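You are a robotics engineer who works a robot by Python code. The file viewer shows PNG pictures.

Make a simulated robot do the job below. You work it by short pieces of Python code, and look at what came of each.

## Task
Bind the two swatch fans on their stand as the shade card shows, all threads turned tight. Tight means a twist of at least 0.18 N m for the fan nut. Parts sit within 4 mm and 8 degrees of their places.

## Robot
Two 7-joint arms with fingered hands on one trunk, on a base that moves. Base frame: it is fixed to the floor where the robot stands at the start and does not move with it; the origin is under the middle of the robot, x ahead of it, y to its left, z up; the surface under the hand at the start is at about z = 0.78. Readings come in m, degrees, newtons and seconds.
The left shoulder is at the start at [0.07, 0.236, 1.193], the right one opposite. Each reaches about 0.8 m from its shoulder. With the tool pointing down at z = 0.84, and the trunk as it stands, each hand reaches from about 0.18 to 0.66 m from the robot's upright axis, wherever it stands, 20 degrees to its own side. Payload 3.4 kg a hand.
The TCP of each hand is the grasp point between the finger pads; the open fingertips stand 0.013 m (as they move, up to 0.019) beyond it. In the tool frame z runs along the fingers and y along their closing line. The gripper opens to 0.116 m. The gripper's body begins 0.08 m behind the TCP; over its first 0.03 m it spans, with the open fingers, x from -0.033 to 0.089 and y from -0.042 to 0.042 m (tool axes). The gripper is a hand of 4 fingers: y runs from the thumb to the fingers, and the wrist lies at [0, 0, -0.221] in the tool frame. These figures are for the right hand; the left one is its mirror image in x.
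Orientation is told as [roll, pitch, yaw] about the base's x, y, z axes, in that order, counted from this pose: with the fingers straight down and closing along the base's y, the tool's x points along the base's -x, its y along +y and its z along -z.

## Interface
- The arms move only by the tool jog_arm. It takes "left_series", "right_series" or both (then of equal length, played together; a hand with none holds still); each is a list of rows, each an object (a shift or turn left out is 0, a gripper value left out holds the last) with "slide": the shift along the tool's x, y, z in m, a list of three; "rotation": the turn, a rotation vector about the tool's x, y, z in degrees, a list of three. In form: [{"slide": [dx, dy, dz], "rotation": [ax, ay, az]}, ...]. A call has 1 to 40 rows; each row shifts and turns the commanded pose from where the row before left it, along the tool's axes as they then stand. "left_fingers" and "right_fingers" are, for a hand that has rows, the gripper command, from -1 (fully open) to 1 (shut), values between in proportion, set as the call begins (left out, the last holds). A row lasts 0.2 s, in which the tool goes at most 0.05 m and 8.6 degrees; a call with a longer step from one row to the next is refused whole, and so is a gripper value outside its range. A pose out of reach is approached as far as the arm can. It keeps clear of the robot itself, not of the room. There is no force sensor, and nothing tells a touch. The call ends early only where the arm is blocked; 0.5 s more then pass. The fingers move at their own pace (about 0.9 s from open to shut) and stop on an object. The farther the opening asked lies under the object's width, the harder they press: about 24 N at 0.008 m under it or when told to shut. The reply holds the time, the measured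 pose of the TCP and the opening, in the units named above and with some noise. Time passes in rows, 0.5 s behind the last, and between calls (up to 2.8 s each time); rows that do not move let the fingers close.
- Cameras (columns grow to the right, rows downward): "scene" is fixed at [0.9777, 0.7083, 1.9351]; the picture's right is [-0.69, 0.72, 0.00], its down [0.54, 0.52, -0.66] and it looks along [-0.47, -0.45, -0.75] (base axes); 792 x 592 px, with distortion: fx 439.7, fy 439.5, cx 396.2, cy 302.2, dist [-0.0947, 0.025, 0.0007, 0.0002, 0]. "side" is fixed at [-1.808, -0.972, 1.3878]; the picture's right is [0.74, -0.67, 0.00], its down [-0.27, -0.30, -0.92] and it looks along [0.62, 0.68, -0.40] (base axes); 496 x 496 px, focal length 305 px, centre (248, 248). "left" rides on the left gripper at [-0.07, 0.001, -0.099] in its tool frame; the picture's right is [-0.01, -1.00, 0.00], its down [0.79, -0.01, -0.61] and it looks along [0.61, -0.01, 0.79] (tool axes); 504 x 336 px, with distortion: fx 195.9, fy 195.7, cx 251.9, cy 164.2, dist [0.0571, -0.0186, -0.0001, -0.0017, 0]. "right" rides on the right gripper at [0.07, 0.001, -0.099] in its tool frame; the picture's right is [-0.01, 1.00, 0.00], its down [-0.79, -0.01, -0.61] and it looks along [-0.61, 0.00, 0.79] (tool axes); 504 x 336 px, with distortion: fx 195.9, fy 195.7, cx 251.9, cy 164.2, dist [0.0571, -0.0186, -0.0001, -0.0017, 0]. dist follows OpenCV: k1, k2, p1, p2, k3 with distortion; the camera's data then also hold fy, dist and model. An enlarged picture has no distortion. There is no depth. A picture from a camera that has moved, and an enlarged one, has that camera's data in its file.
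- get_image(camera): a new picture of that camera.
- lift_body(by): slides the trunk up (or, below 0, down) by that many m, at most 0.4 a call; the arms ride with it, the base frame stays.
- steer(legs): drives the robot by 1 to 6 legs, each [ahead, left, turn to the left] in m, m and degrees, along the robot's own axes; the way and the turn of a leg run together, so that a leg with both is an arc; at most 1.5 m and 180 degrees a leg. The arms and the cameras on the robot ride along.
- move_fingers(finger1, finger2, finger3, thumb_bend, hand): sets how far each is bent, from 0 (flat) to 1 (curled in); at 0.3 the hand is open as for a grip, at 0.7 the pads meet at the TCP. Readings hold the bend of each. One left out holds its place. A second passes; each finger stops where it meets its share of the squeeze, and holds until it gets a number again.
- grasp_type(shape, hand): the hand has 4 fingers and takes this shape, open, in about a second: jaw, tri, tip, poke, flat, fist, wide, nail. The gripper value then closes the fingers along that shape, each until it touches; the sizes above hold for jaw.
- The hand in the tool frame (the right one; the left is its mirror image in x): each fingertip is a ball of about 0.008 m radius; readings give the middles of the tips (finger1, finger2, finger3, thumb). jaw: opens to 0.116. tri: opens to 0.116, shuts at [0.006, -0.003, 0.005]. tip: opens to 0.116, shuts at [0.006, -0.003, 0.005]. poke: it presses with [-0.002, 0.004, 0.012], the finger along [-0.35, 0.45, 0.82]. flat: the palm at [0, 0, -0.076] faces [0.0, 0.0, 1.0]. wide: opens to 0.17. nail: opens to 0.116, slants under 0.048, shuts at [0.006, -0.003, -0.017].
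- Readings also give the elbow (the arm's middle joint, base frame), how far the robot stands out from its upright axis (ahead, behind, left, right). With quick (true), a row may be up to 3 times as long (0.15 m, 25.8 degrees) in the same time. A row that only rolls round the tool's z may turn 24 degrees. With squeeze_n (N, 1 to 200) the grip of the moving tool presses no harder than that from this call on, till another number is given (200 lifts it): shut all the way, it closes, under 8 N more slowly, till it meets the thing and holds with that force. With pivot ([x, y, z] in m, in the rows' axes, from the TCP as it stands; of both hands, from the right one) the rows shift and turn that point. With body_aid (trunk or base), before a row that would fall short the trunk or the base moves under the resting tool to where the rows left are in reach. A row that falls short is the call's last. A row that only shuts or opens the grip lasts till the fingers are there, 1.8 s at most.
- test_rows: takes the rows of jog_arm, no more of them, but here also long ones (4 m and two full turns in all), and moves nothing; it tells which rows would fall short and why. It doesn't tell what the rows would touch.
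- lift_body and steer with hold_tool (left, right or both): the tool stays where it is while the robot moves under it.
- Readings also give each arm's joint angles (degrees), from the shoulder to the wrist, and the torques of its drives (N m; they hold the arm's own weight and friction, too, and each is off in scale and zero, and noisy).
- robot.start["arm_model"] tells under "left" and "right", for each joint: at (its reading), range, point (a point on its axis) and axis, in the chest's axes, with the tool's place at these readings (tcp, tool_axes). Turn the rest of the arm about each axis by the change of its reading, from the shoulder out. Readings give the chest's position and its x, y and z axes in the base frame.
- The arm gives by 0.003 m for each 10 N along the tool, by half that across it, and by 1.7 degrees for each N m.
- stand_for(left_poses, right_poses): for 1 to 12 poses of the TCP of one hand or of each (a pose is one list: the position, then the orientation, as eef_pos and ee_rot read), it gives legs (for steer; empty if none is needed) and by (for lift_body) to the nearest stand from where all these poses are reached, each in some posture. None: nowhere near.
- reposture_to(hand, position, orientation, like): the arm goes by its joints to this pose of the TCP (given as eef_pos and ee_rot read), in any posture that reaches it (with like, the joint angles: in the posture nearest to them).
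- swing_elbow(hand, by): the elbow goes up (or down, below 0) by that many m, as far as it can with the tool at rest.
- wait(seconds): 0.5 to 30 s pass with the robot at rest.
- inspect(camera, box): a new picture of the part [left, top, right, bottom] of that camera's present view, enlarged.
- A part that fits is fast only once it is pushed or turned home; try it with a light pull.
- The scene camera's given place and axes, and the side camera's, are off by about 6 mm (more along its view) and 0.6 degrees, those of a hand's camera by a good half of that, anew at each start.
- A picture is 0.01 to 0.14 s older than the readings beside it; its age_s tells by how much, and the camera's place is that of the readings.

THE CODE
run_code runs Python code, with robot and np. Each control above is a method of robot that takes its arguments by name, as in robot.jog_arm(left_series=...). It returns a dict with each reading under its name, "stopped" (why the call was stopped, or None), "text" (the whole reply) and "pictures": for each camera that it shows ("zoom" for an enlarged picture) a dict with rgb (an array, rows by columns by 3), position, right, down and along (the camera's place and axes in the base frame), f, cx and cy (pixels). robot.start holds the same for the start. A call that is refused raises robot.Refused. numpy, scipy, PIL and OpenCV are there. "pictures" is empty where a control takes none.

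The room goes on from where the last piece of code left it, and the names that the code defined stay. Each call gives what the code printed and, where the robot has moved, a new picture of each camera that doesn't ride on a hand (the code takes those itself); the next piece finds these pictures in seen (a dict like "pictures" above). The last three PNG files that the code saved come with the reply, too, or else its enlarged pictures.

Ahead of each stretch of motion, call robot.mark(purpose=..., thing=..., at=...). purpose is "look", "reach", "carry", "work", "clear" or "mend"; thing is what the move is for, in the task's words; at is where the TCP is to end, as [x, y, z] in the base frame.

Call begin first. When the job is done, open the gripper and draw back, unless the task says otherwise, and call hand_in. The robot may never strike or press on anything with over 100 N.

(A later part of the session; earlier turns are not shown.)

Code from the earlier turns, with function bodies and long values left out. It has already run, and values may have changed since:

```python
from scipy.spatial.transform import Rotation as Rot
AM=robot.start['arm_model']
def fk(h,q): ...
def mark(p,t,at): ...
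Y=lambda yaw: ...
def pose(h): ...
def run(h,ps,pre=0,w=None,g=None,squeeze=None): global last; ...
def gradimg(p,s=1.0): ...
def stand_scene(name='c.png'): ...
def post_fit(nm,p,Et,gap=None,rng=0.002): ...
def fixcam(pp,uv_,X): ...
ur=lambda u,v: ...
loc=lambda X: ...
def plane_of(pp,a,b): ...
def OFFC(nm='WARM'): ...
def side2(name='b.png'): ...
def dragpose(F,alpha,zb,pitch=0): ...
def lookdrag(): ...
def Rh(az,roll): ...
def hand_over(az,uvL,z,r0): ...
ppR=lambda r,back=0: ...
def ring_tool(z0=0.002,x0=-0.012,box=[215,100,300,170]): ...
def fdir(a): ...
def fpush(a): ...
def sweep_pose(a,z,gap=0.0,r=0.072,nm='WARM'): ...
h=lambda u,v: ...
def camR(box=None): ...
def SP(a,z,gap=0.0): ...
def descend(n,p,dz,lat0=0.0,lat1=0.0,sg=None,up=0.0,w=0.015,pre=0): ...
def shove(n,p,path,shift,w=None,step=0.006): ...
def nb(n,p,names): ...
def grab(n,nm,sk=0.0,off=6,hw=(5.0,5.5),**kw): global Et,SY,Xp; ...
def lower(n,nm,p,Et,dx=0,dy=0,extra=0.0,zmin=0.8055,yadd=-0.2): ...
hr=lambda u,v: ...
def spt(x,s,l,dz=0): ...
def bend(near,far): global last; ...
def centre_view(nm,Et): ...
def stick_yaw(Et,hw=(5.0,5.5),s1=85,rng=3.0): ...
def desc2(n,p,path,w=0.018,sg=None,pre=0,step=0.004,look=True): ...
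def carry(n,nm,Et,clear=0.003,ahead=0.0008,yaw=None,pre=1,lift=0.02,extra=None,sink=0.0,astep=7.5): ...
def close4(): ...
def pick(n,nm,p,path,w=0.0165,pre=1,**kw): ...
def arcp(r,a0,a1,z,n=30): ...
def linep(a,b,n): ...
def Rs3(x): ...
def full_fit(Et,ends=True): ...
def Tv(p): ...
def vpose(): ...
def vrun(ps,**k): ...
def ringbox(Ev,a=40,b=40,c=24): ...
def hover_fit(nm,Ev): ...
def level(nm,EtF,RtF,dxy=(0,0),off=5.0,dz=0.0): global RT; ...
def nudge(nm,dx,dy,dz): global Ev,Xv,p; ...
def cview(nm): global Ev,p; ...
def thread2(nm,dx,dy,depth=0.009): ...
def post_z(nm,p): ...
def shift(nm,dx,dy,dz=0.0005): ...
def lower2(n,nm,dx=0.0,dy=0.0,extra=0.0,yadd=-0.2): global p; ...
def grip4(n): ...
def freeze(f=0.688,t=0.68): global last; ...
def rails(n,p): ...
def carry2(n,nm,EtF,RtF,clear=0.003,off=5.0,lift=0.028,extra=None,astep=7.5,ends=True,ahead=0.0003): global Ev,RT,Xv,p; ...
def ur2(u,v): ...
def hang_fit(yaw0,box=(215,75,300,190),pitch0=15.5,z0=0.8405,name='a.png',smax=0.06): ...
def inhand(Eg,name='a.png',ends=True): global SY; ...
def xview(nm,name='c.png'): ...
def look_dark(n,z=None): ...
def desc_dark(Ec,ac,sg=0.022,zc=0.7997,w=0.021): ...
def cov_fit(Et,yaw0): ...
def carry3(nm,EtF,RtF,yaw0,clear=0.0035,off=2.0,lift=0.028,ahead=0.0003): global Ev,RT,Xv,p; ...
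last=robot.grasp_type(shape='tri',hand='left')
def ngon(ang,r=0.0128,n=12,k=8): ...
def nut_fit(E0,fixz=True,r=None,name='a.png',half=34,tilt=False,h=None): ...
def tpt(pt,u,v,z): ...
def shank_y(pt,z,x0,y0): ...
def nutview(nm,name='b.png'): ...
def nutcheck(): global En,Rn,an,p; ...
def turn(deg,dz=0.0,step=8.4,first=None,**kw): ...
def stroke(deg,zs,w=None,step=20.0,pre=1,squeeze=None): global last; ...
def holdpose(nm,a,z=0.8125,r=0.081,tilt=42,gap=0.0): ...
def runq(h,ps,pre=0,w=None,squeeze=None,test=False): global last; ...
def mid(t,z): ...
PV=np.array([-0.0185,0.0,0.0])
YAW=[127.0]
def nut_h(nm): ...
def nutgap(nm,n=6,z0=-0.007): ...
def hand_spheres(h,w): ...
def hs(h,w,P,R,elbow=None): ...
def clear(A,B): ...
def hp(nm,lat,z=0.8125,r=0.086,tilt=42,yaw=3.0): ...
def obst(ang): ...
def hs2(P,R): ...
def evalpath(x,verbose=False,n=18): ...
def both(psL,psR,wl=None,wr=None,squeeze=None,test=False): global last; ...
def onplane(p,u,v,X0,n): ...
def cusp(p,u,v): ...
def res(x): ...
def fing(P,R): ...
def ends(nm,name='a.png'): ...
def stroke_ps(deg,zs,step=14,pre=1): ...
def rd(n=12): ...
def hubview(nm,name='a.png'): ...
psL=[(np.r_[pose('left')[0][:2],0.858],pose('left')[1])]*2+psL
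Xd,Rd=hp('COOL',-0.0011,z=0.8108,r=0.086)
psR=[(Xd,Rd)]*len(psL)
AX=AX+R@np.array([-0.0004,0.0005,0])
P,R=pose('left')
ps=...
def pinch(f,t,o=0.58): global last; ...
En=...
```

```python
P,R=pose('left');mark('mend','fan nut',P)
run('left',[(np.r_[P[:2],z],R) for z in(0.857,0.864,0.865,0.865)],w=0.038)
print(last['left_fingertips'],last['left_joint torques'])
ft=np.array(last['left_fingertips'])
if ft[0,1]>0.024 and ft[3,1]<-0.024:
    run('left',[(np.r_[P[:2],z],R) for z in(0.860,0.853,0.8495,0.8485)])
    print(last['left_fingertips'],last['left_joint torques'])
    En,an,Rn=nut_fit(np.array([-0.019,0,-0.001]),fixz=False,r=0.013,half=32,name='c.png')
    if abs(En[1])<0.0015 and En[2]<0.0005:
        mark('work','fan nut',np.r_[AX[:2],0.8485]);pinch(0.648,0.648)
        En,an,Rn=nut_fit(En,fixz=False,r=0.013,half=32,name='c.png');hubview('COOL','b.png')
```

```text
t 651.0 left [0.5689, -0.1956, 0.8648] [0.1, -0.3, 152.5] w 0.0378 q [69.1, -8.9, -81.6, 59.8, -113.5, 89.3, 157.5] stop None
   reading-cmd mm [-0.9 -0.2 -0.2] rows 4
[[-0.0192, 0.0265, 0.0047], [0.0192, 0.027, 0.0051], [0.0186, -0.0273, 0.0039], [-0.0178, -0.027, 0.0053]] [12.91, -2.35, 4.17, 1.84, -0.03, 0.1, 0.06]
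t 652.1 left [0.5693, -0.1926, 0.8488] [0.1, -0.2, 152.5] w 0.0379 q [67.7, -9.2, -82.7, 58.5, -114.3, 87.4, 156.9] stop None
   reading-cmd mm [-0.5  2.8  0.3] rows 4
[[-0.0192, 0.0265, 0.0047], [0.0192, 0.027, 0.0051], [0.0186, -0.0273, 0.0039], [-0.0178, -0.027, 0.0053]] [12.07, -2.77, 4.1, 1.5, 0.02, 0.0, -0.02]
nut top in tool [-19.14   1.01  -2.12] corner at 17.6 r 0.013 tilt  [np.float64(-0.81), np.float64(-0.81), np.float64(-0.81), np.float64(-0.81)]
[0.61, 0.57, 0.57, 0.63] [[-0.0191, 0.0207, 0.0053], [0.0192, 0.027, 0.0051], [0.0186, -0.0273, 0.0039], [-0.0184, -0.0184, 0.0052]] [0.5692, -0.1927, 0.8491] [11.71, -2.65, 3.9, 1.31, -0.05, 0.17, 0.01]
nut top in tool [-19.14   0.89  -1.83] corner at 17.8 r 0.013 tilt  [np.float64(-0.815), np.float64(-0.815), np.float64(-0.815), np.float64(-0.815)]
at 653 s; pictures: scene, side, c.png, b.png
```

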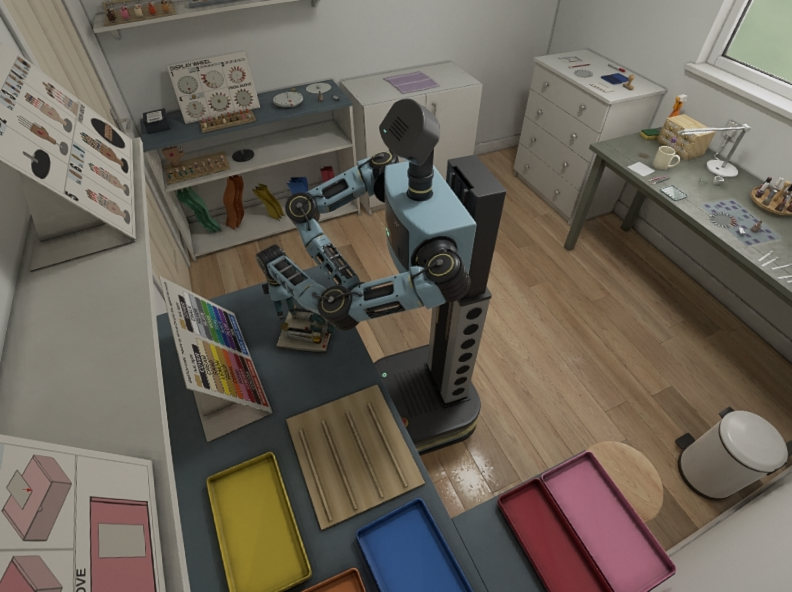

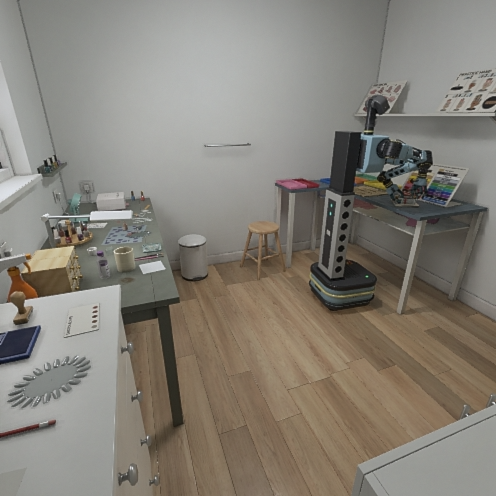

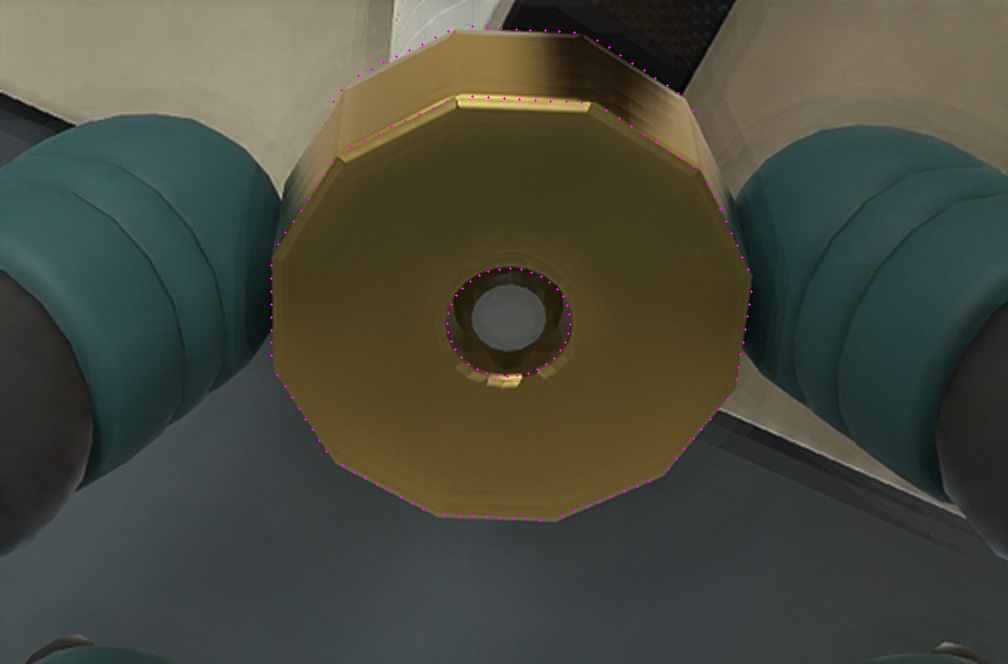

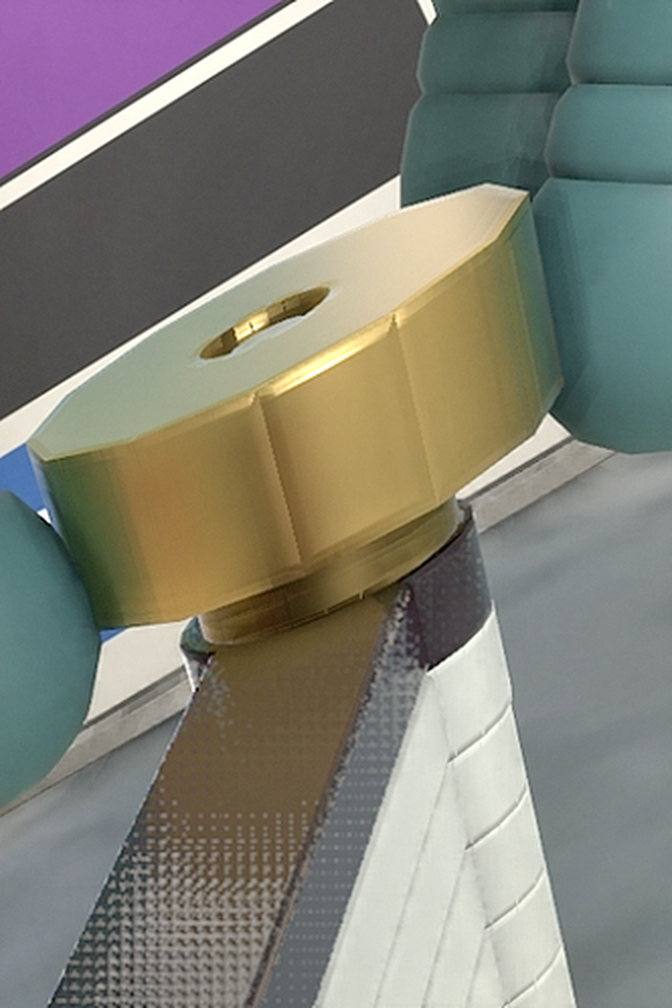

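```python
pinch(0.695,0.70)
En,an,Rn=nut_fit(En,fixz=False,r=0.013,half=32,name='c.png');hubview('COOL','b.png')
```

```text
[0.6, 0.57, 0.57, 0.67] [[-0.0188, 0.0209, 0.0086], [0.0192, 0.027, 0.0051], [0.0186, -0.0273, 0.0039], [-0.0175, -0.0172, 0.0077]] [0.5674, -0.194, 0.8523] [9.86, -3.18, 2.98, 1.37, 0.05, -0.5, 0.09]
nut top in tool [-19.14   1.97   0.03] corner at 10.2 r 0.013 tilt  [np.float64(-0.81), np.float64(-0.81), np.float64(-0.81), np.float64(-0.81)]
at 654 s; pictures: scene, side, c.png, b.png
```

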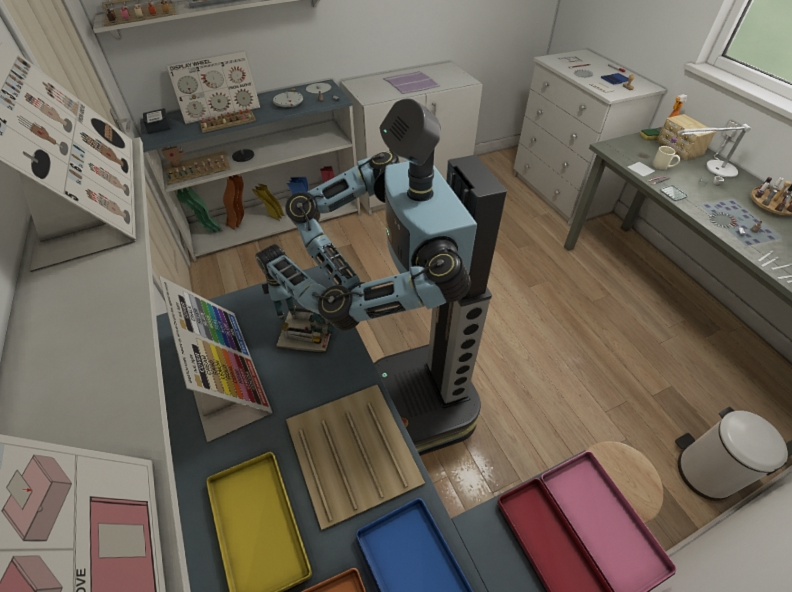

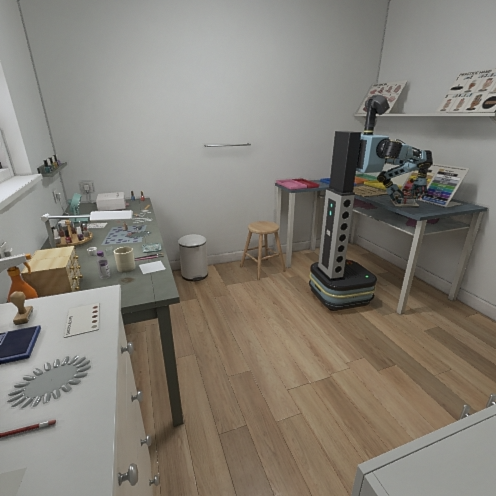

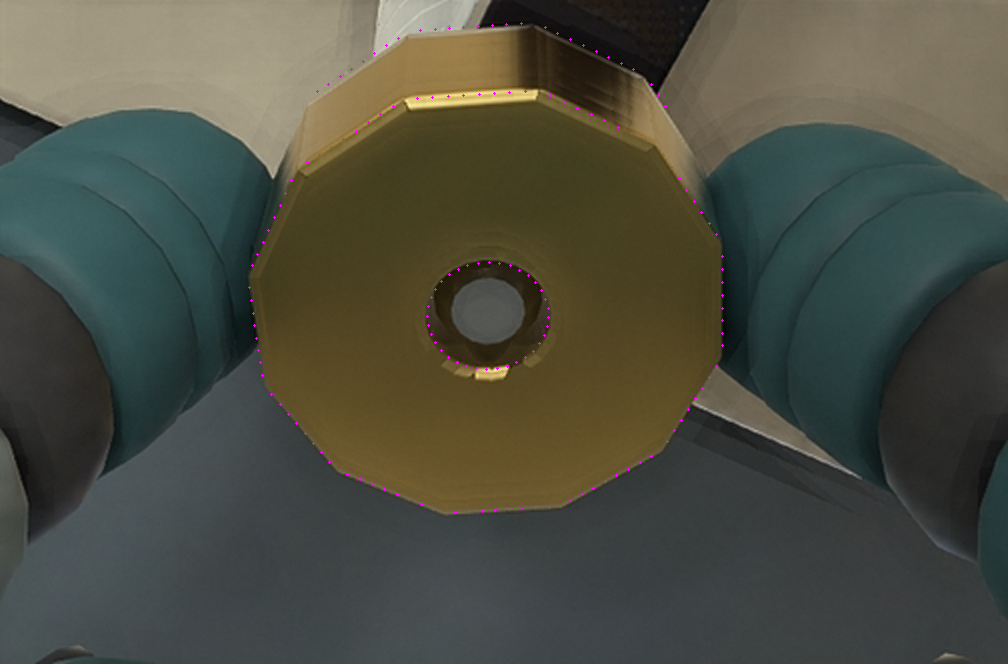

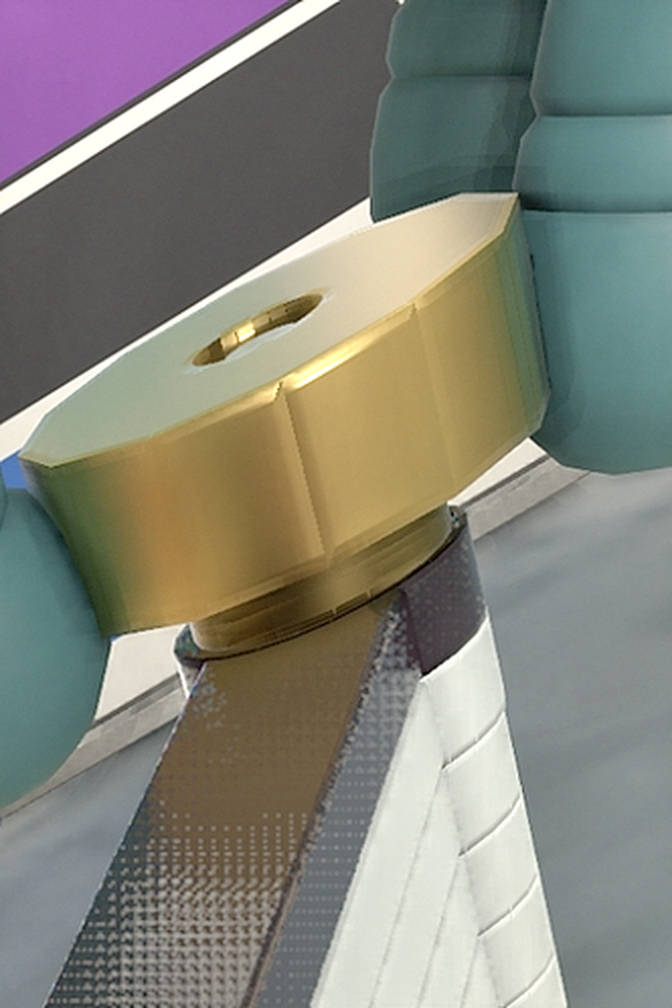

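```python
mark('work','fan nut',np.r_[AX[:2],0.849])
stroke(-40,([0,1],[0.8487,0.8492]),step=8,pre=0)
print(last['left_bend'],last['right_joint torques'])
En,an,Rn=nut_fit(En,fixz=False,r=0.013,half=32,name='c.png');hubview('COOL','b.png');ends('COOL')
```

```text
t 655.9 left [0.5589, -0.203, 0.8506] [0.0, -0.3, 112.6] w 0.0233 q [70.0, -11.9, -85.9, 55.4, -110.7, 85.8, 117.7] stop None
   reading-cmd mm [-1.6  1.   1.4] [[-0.0182, 0.0214, 0.0072], [0.0192, 0.027, 0.0051], [0.0186, -0.0273, 0.0039], [-0.0182, -0.0172, 0.0068]] [11.82, -3.82, 4.03, 2.05, 0.28, -0.55, 0.05]
[0.6, 0.57, 0.57, 0.67] [11.01, -0.42, 4.11, 1.53, -0.09, -0.59, 0.09]
nut top in tool [-19.05   1.71  -0.18] corner at 1.5 r 0.013 tilt  [np.float64(-0.91), np.float64(-0.909), np.float64(-0.909), np.float64(-0.909)]
px per mm 19.326404299262155
at 656 s; pictures: scene, side, c.png, b.png, a.png
```

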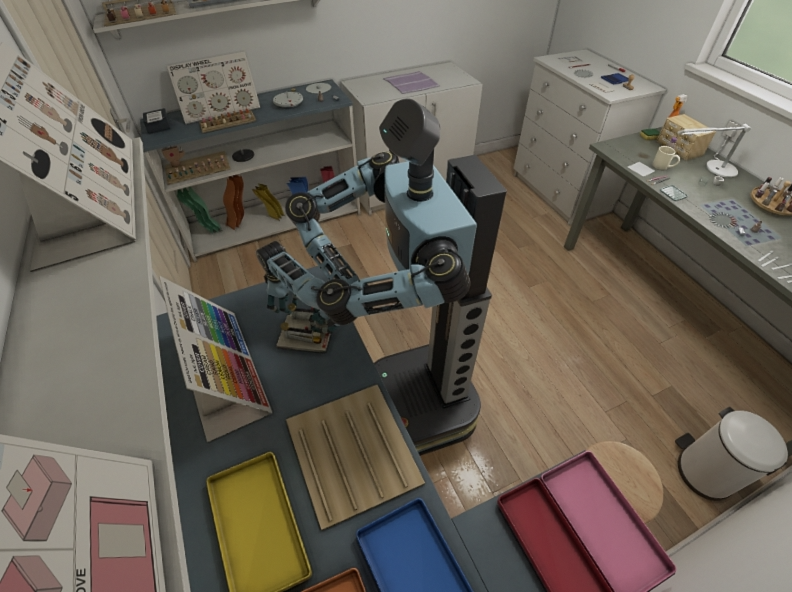

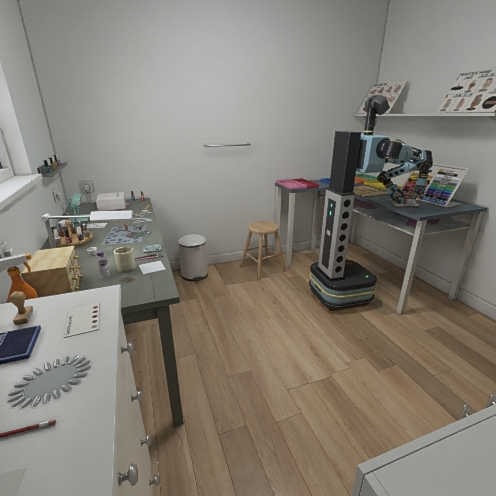

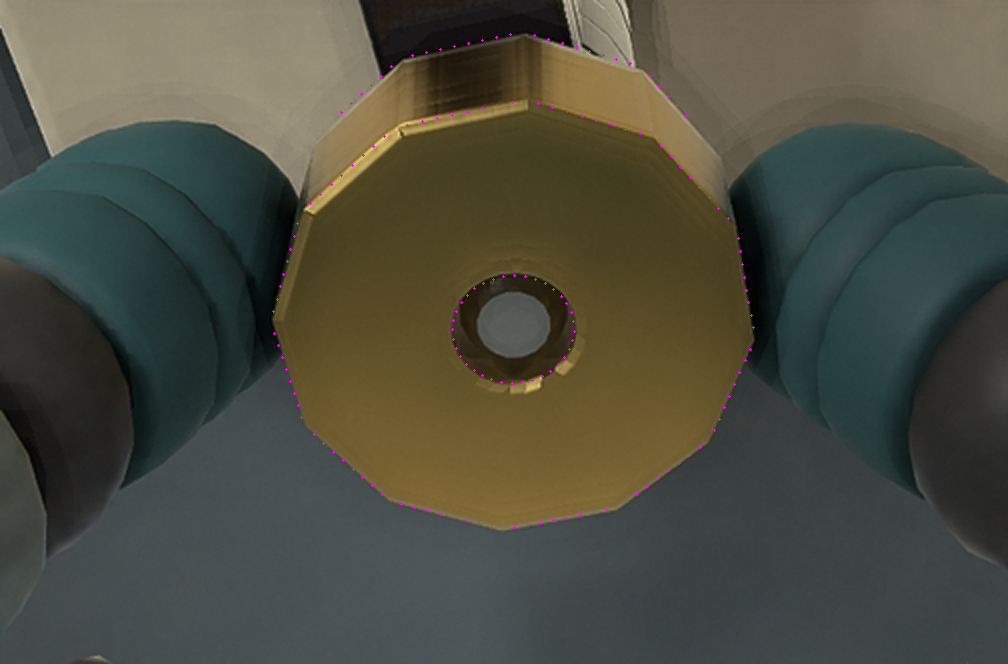

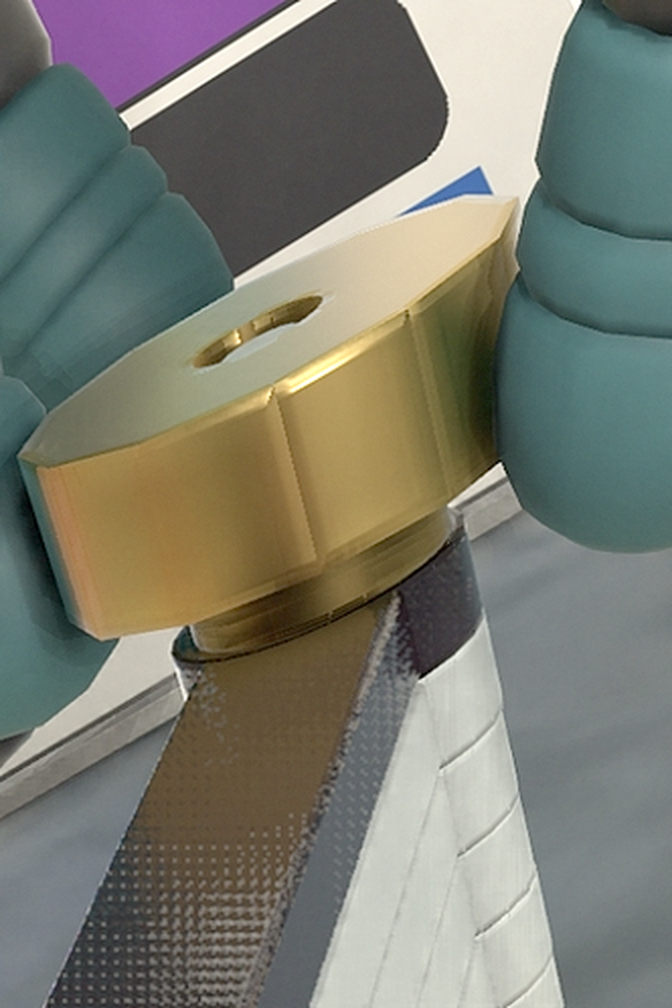

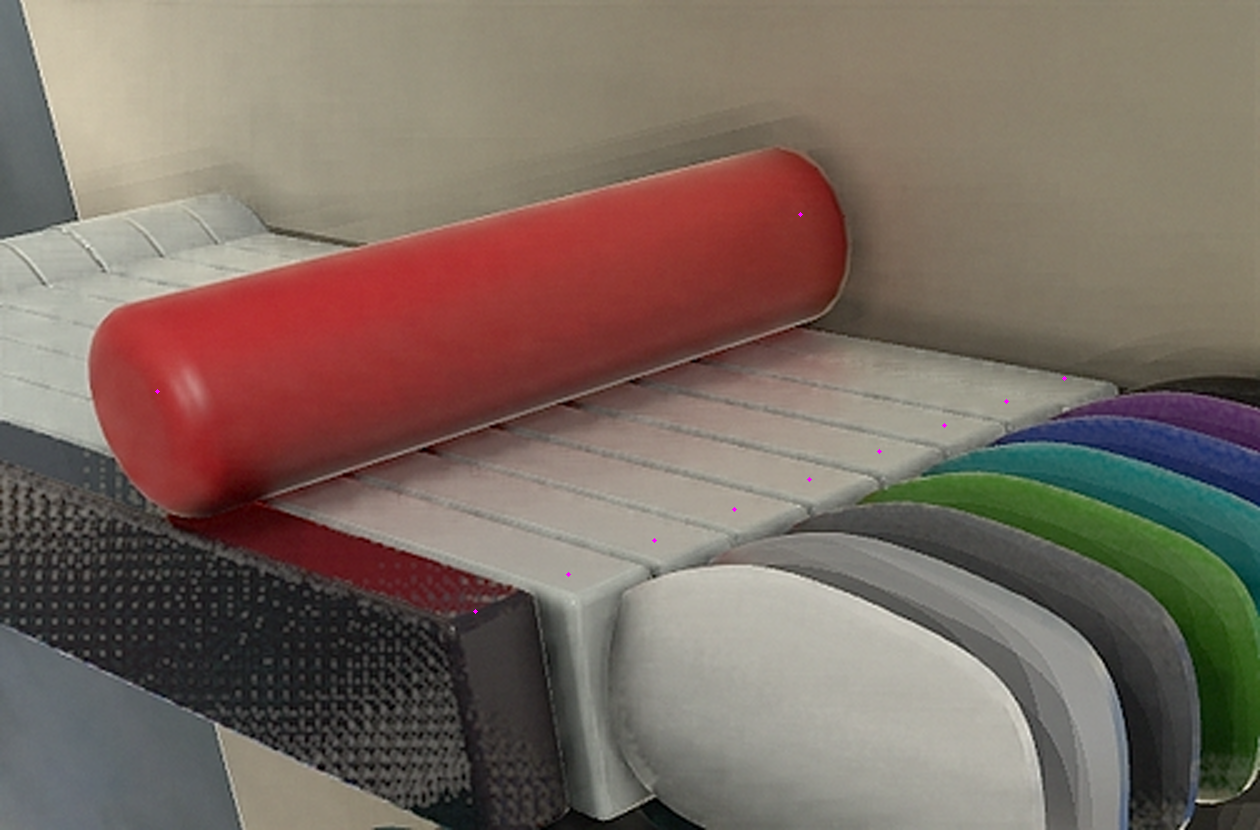

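```python
def axes_tool(h,q):
    m=AM[h];R=np.eye(3);A=[]
    for i in range(7):
        a=np.array(m['axis'][i],float);a/=np.linalg.norm(a);A.append(R@a);R=R@Rot.from_rotvec(a*np.radians(q[i]-m['at'][i])).as_matrix()
    return np.array(A)@fk(h,q)[1]
def twist(r=None):
    r=last if r is None else r
    A=axes_tool('left',r['left_joint angles'])[4:];M=-np.linalg.solve(A,np.array(r['left_joint torques'][4:])-[0,0.07,0.02])
    Fy=-M[0]/0.226;Tq=-(M[2]+0.019*Fy);print('   wrist moment',M.round(2),'Fy',round(Fy,1),'twist',round(Tq,3));return Tq
twist()
def tstep(deg,z=0.8492):
    global En,an,Rn
    a0=an;ok=stroke(deg,([0,1],[pose('left')[0][2],z]),step=8,pre=0);Tq=twist()
    En,an,Rn=nut_fit(En,fixz=False,r=0.013,half=32,name='c.png');sl=(a0-an+4)%30-4;print('   slip',round(sl,1),'nut turned',round(-deg-sl,1));return Tq,sl
Tq,sl=tstep(-20)
if Tq<0.2: Tq,sl=tstep(-16)
hubview('COOL','b.png');ends('COOL')
```

```text
wrist moment [ 0.53 -0.42  0.03] Fy -2.4 twist 0.015
t 657.4 left [0.5533, -0.2055, 0.8512] [0.2, -0.4, 92.5] w 0.0235 q [70.8, -12.5, -87.5, 55.4, -109.2, 85.2, 98.6] stop None
   reading-cmd mm [-1. -0.  2.] [[-0.0182, 0.0214, 0.0072], [0.0192, 0.027, 0.0051], [0.0186, -0.0273, 0.0039], [-0.018, -0.018, 0.0079]] [10.81, -4.61, 4.33, 1.85, 0.43, -0.41, -0.01]
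   wrist moment [ 0.5  -0.41 -0.03] Fy -2.2 twist 0.072
nut top in tool [-19.08   1.6   -0.43] corner at 29.7 r 0.013 tilt  [np.float64(-0.929), np.float64(-0.929), np.float64(-0.929), np.float64(-0.929)]
   slip 1.9 nut turned 18.1
t 658.4 left [0.5482, -0.205, 0.8502] [0.2, -0.5, 76.6] w 0.0237 q [71.4, -12.7, -88.8, 56.3, -108.1, 84.9, 83.9] stop None
   reading-cmd mm [-0.9  0.   1. ] [[-0.0182, 0.0214, 0.0072], [0.0192, 0.027, 0.0051], [0.0186, -0.0273, 0.0039], [-0.018, -0.018, 0.0079]] [11.59, -5.07, 4.5, 1.92, 0.75, -0.04, 0.01]
   wrist moment [ 0.74 -0.19 -0.01] Fy -3.3 twist 0.072
nut top in tool [-19.05   1.32  -0.68] corner at 28.9 r 0.013 tilt  [np.float64(-0.834), np.float64(-0.834), np.float64(-0.834), np.float64(-0.834)]
   slip 0.8 nut turned 15.2
px per mm 19.31108142185415
at 658 s; pictures: scene, side, c.png, b.png, a.png
```

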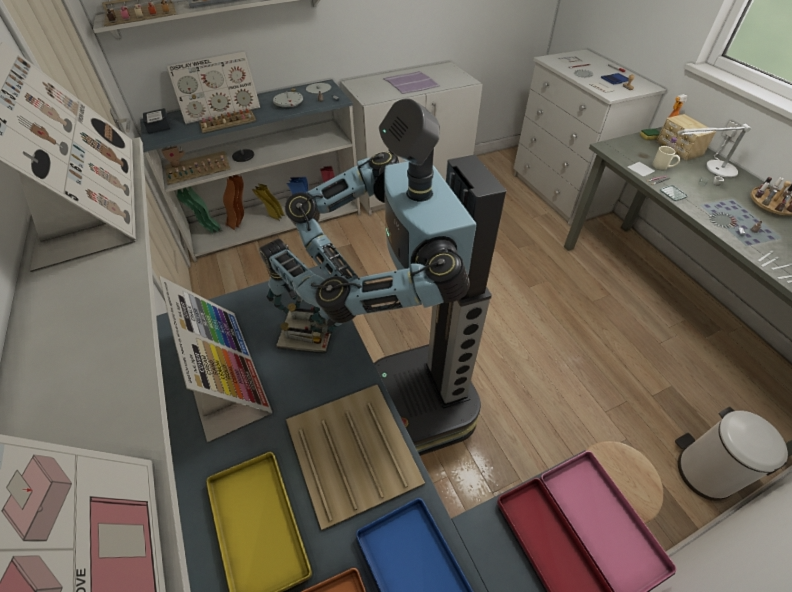

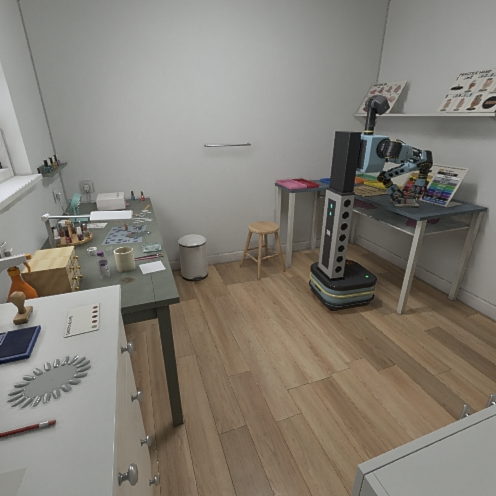

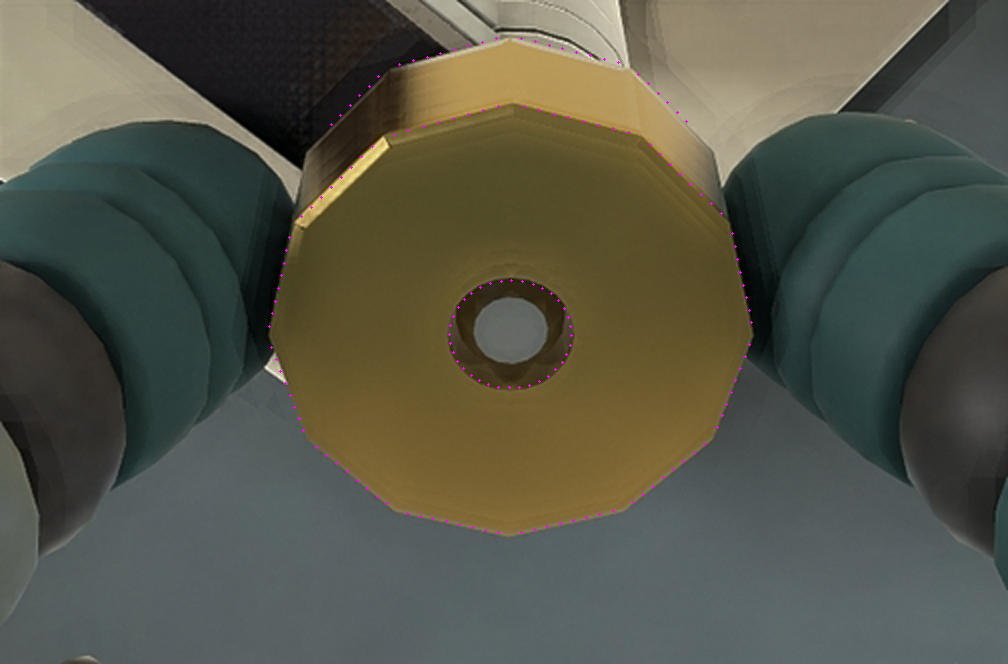

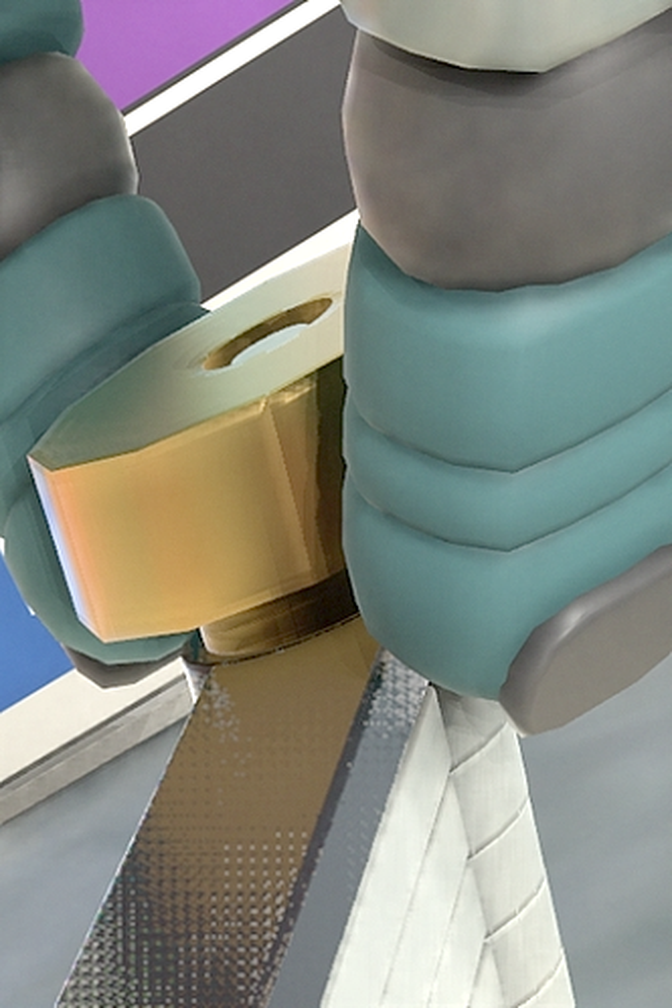

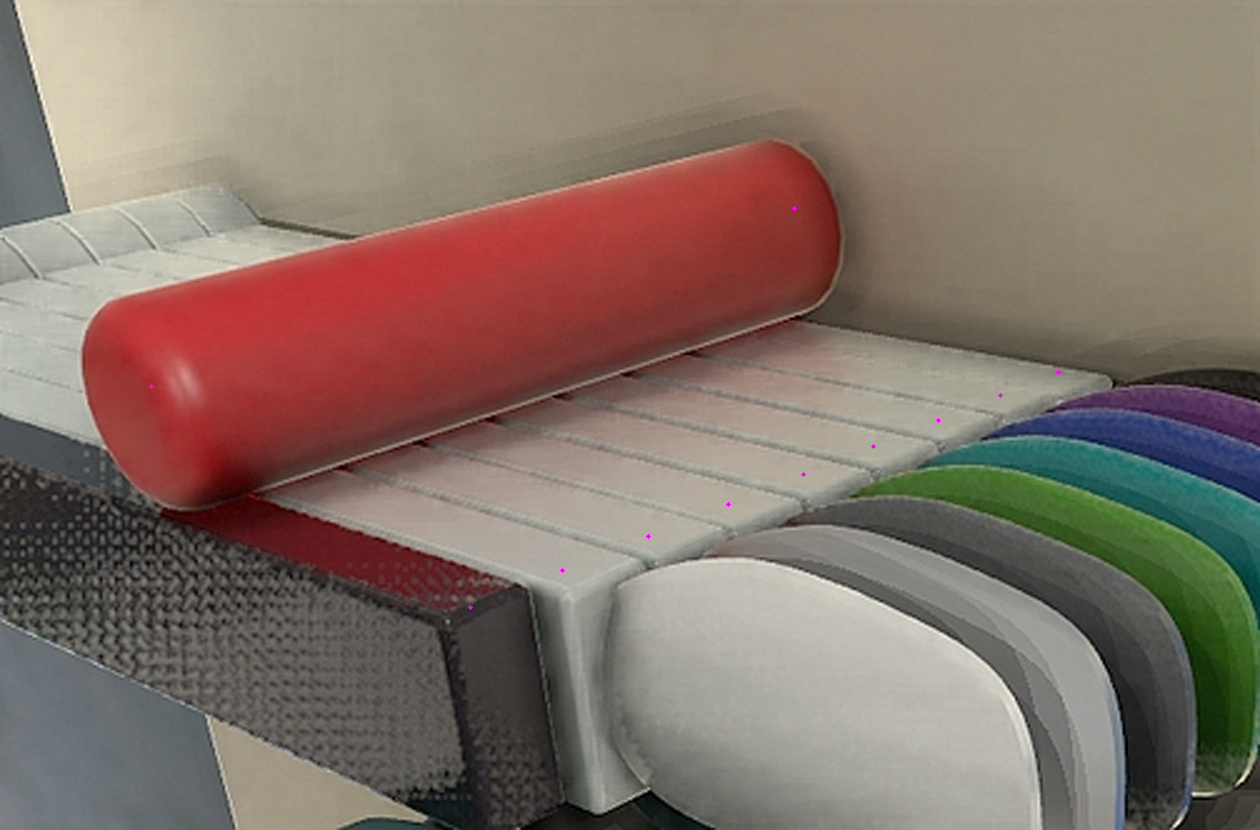

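```python
mark('work','fan nut',np.r_[AX[:2],0.849])
stroke(83,([0,1],[0.8492,0.8488]),w=0.034,step=18,pre=1)
pinch(0.695,0.69);twist()
En,an,Rn=nut_fit(En,fixz=False,r=0.013,half=32,name='c.png')
for k in range(3):
    if En[2]>0.003: break
    Tq,sl=tstep(-24 if k<2 else -20)
    if Tq>0.2 or sl>10: break
hubview('COOL','b.png');ends('COOL')
```

```text
t 660.7 left [0.5676, -0.1919, 0.8491] [-0.1, -0.3, 159.7] w 0.0338 q [67.2, -8.8, -81.8, 59.2, -115.1, 88.3, 164.1] stop None
   reading-cmd mm [-3.1  1.4  0.3] [[-0.0187, 0.025, 0.0039], [0.0199, 0.0255, 0.005], [0.0182, -0.0247, 0.0045], [-0.0193, -0.0249, 0.0042]] [11.99, -2.67, 4.17, 1.88, -0.03, 0.1, 0.02]
[0.6, 0.57, 0.57, 0.66] [[-0.0195, 0.022, 0.0068], [0.0188, 0.0273, 0.0058], [0.0196, -0.0269, 0.0034], [-0.0187, -0.0186, 0.0074]] [0.5695, -0.1906, 0.8504] [11.38, -3.85, 3.64, 1.5, 0.0, -0.47, 0.02]
   wrist moment [ 0.52 -0.15 -0.  ] Fy -2.3 twist 0.044
nut top in tool [-18.45   1.78  -0.16] corner at 23.3 r 0.013 tilt  [np.float64(-0.796), np.float64(-0.796), np.float64(-0.796), np.float64(-0.796)]
t 663.2 left [0.564, -0.1976, 0.8492] [-0.3, -0.5, 135.8] w 0.0249 q [68.8, -10.9, -83.8, 56.3, -112.8, 87.1, 140.2] stop None
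   reading-cmd mm [-2.6  2.2  0. ] [[-0.0189, 0.0215, 0.006], [0.0188, 0.0273, 0.0058], [0.0196, -0.0269, 0.0034], [-0.0187, -0.0186, 0.0074]] [12.95, -3.47, 4.31, 1.83, -0.19, -0.91, -0.03]
   wrist moment [ 0.63 -0.77 -0.05] Fy -2.8 twist 0.103
nut top in tool [-18.51   1.09  -0.87] corner at 23.6 r 0.013 tilt  [np.float64(-0.826), np.float64(-0.826), np.float64(-0.826), np.float64(-0.826)]
   slip -0.3 nut turned 24.3
t 664.3 left [0.5591, -0.2029, 0.8477] [0.1, -0.4, 111.8] w 0.025 q [69.9, -12.0, -85.8, 55.5, -110.8, 86.0, 117.0] stop None
   reading-cmd mm [-1.1  1.2 -1.5] [[-0.0189, 0.0215, 0.006], [0.0188, 0.0273, 0.0058], [0.0196, -0.0269, 0.0034], [-0.0189, -0.0187, 0.0064]] [13.3, -3.62, 4.61, 2.26, 0.16, -0.53, -0.04]
   wrist moment [ 0.42 -0.46 -0.06] Fy -1.9 twist 0.095
nut top in tool [-18.76   1.06  -0.85] corner at 21.6 r 0.013 tilt  [np.float64(-0.882), np.float64(-0.882), np.float64(-0.882), np.float64(-0.881)]
   slip 2.0 nut turned 22.0
t 665.6 left [0.5518, -0.2045, 0.8502] [0.4, -0.4, 91.4] w 0.025 q [70.7, -12.4, -87.3, 55.7, -109.2, 85.3, 97.6] stop None
   reading-cmd mm [-2.1  1.   1. ] [[-0.0189, 0.0215, 0.006], [0.0188, 0.0273, 0.0058], [0.0196, -0.0269, 0.0034], [-0.0189, -0.0187, 0.0064]] [10.9, -3.93, 4.48, 2.14, 0.54, -0.34, -0.07]
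   wrist moment [ 0.6  -0.33 -0.09] Fy -2.6 twist 0.14
nut top in tool [-18.62   1.02  -0.87] corner at 21.7 r 0.013 tilt  [np.float64(-0.898), np.float64(-0.898), np.float64(-0.898), np.float64(-0.898)]
   slip -0.0 nut turned 20.0
px per mm 19.310469066340403
at 666 s; pictures: scene, side, c.png, b.png, a.png
```

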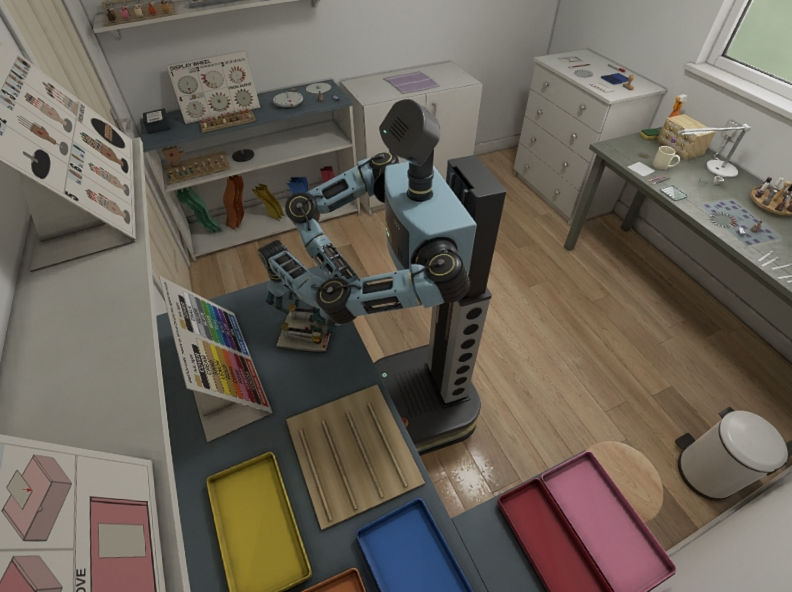

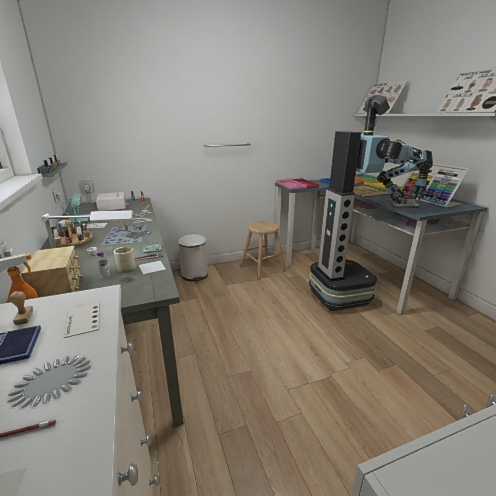

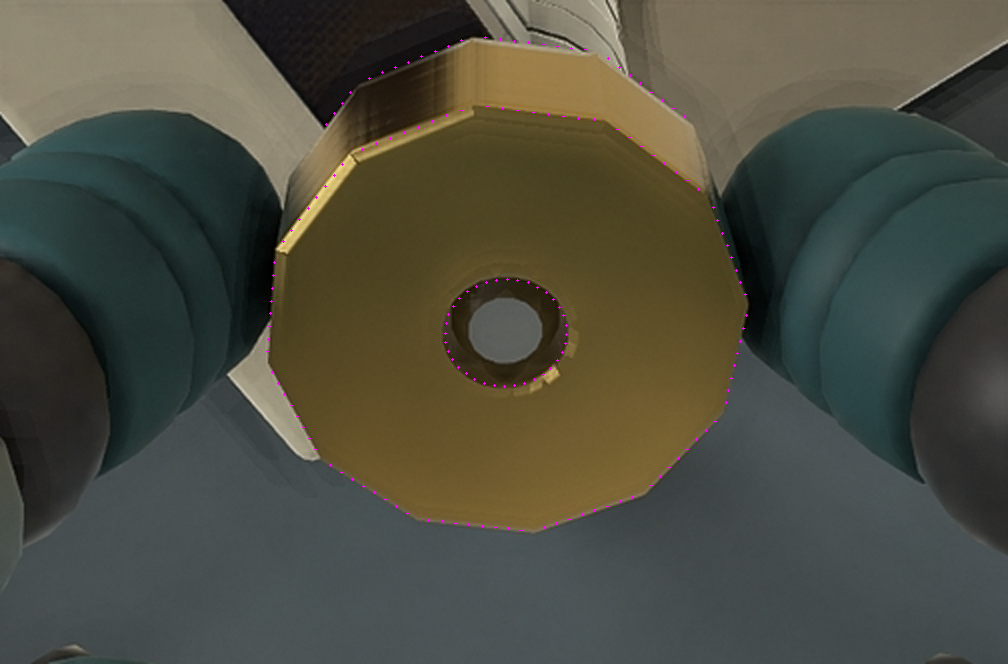

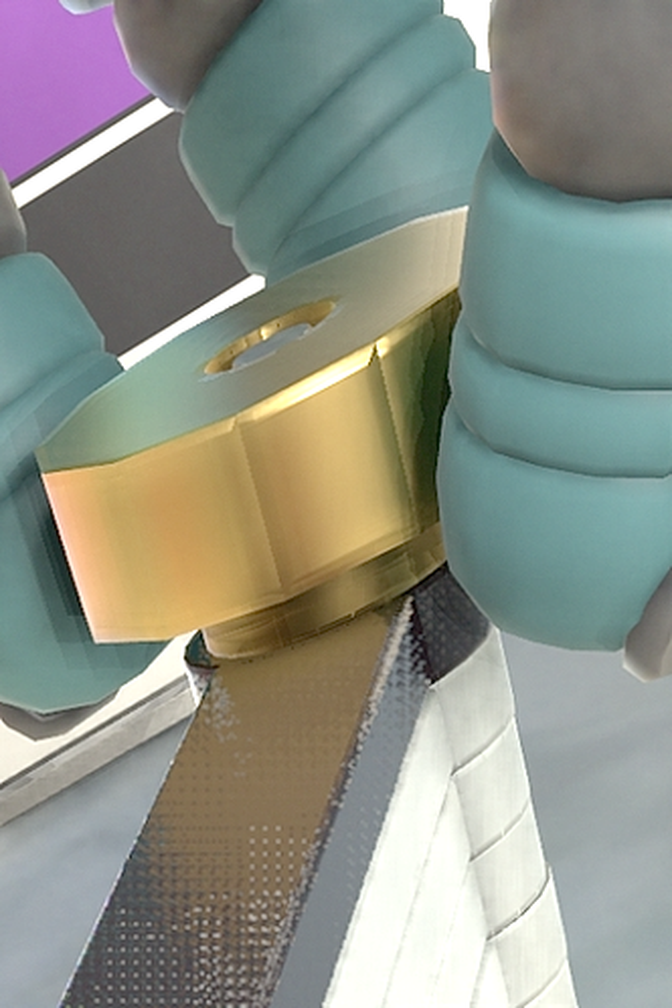

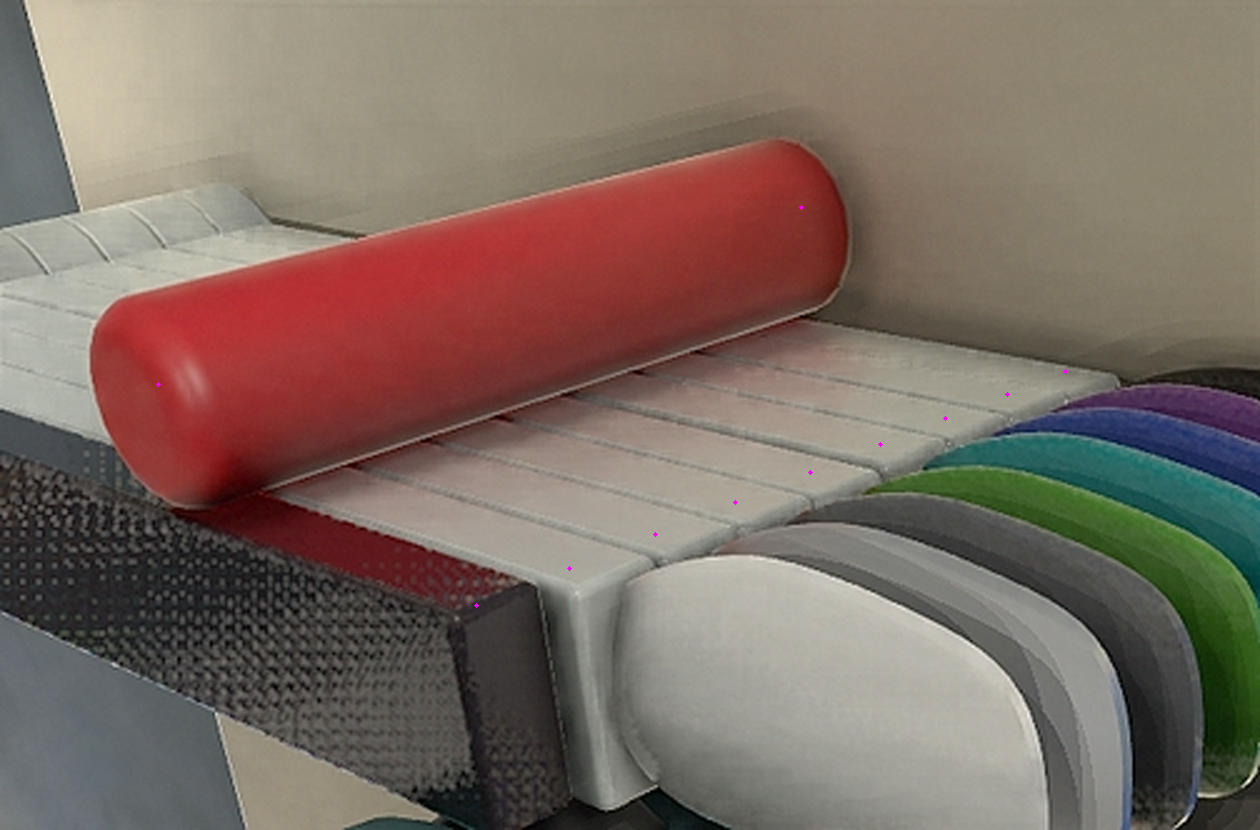

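```python
Tq,sl=tstep(-15)
if Tq<0.25:
    stroke(83,([0,1],[0.8492,0.8488]),w=0.034,step=18,pre=1);twist()
    pinch(0.70,0.69);twist()
    En,an,Rn=nut_fit(En,fixz=False,r=0.013,half=32,name='c.png')
    for k in range(2):
        if En[2]>0.003: break
        Tq,sl=tstep(-22)
        if Tq>0.27 or sl>10: break
hubview('COOL','b.png');ends('COOL')
```

```text
t 666.7 left [0.5481, -0.2051, 0.8538] [0.2, -0.3, 76.6] w 0.0232 q [71.5, -12.4, -88.3, 56.8, -108.1, 85.2, 84.0] stop None
   reading-cmd mm [-1.  -0.1  4.6] [[-0.0192, 0.02, 0.0068], [0.0188, 0.0273, 0.0058], [0.0196, -0.0269, 0.0034], [-0.0192, -0.0181, 0.0075]] [9.29, -2.76, 2.78, 1.43, 0.55, 0.02, 0.01]
   wrist moment [ 0.54 -0.11 -0.01] Fy -2.4 twist 0.056
nut top in tool [-19.02   0.9    2.47] corner at 2.7 r 0.013 tilt  [np.float64(-0.808), np.float64(-0.808), np.float64(-0.808), np.float64(-0.808)]
   slip 18.9 nut turned -3.9
t 668.6 left [0.5694, -0.1942, 0.8483] [-0.1, -0.4, 159.8] w 0.0342 q [68.3, -9.2, -83.1, 58.2, -113.4, 87.4, 164.0] stop None
   reading-cmd mm [-1.3 -0.9 -0.5] [[-0.0189, 0.0245, 0.0055], [0.0191, 0.0244, 0.0044], [0.0188, -0.0247, 0.0037], [-0.0189, -0.0244, 0.0047]] [12.36, -3.28, 4.31, 1.42, 0.07, 0.1, 0.05]
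   wrist moment [-0.01  0.07  0.03] Fy 0.0 twist -0.031
[0.61, 0.57, 0.57, 0.66] [[-0.0191, 0.0207, 0.0066], [0.0194, 0.0268, 0.0054], [0.0189, -0.027, 0.0043], [-0.0194, -0.019, 0.0076]] [0.57, -0.1927, 0.851] [11.27, -3.99, 3.77, 1.37, 0.08, -0.69, 0.02]
   wrist moment [ 0.75 -0.14  0.  ] Fy -3.3 twist 0.063
nut top in tool [-20.41   1.07   0.53] corner at 25.1 r 0.013 tilt  [np.float64(-0.807), np.float64(-0.807), np.float64(-0.807), np.float64(-0.807)]
t 670.7 left [0.5656, -0.1996, 0.851] [-0.1, -0.3, 137.9] w 0.0244 q [69.6, -10.7, -84.9, 56.4, -111.5, 86.4, 142.4] stop None
   reading-cmd mm [-1.4 -0.2  1.8] [[-0.0191, 0.0197, 0.008], [0.0194, 0.0268, 0.0054], [0.0189, -0.027, 0.0043], [-0.0211, -0.0187, 0.0081]] [11.57, -3.59, 3.64, 2.25, 0.44, -0.06, -0.07]
   wrist moment [ 0.38  0.27 -0.09] Fy -1.7 twist 0.122
nut top in tool [-20.43   0.7   -0.11] corner at 21.6 r 0.013 tilt  [np.float64(-0.843), np.float64(-0.843), np.float64(-0.843), np.float64(-0.843)]
   slip 3.5 nut turned 18.5
t 671.9 left [0.5609, -0.2056, 0.8501] [0.0, -0.5, 115.9] w 0.0241 q [70.6, -12.2, -86.6, 54.7, -109.7, 85.5, 120.8] stop None
   reading-cmd mm [-0.5 -2.   0.9] [[-0.0185, 0.021, 0.0077], [0.0194, 0.0268, 0.0054], [0.0189, -0.027, 0.0043], [-0.0188, -0.0184, 0.0071]] [11.65, -2.98, 3.63, 1.73, 0.42, 0.45, 0.0]
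   wrist moment [ 0.17  0.54 -0.02] Fy -0.7 twist 0.034
nut top in tool [-20.94   0.62  -0.92] corner at 0.0 r 0.013 tilt  [np.float64(-0.886), np.float64(-0.886), np.float64(-0.886), np.float64(-0.886)]
   slip 21.6 nut turned 0.4
px per mm 19.31417505350907
at 672 s; pictures: scene, side, c.png, b.png, a.png
```

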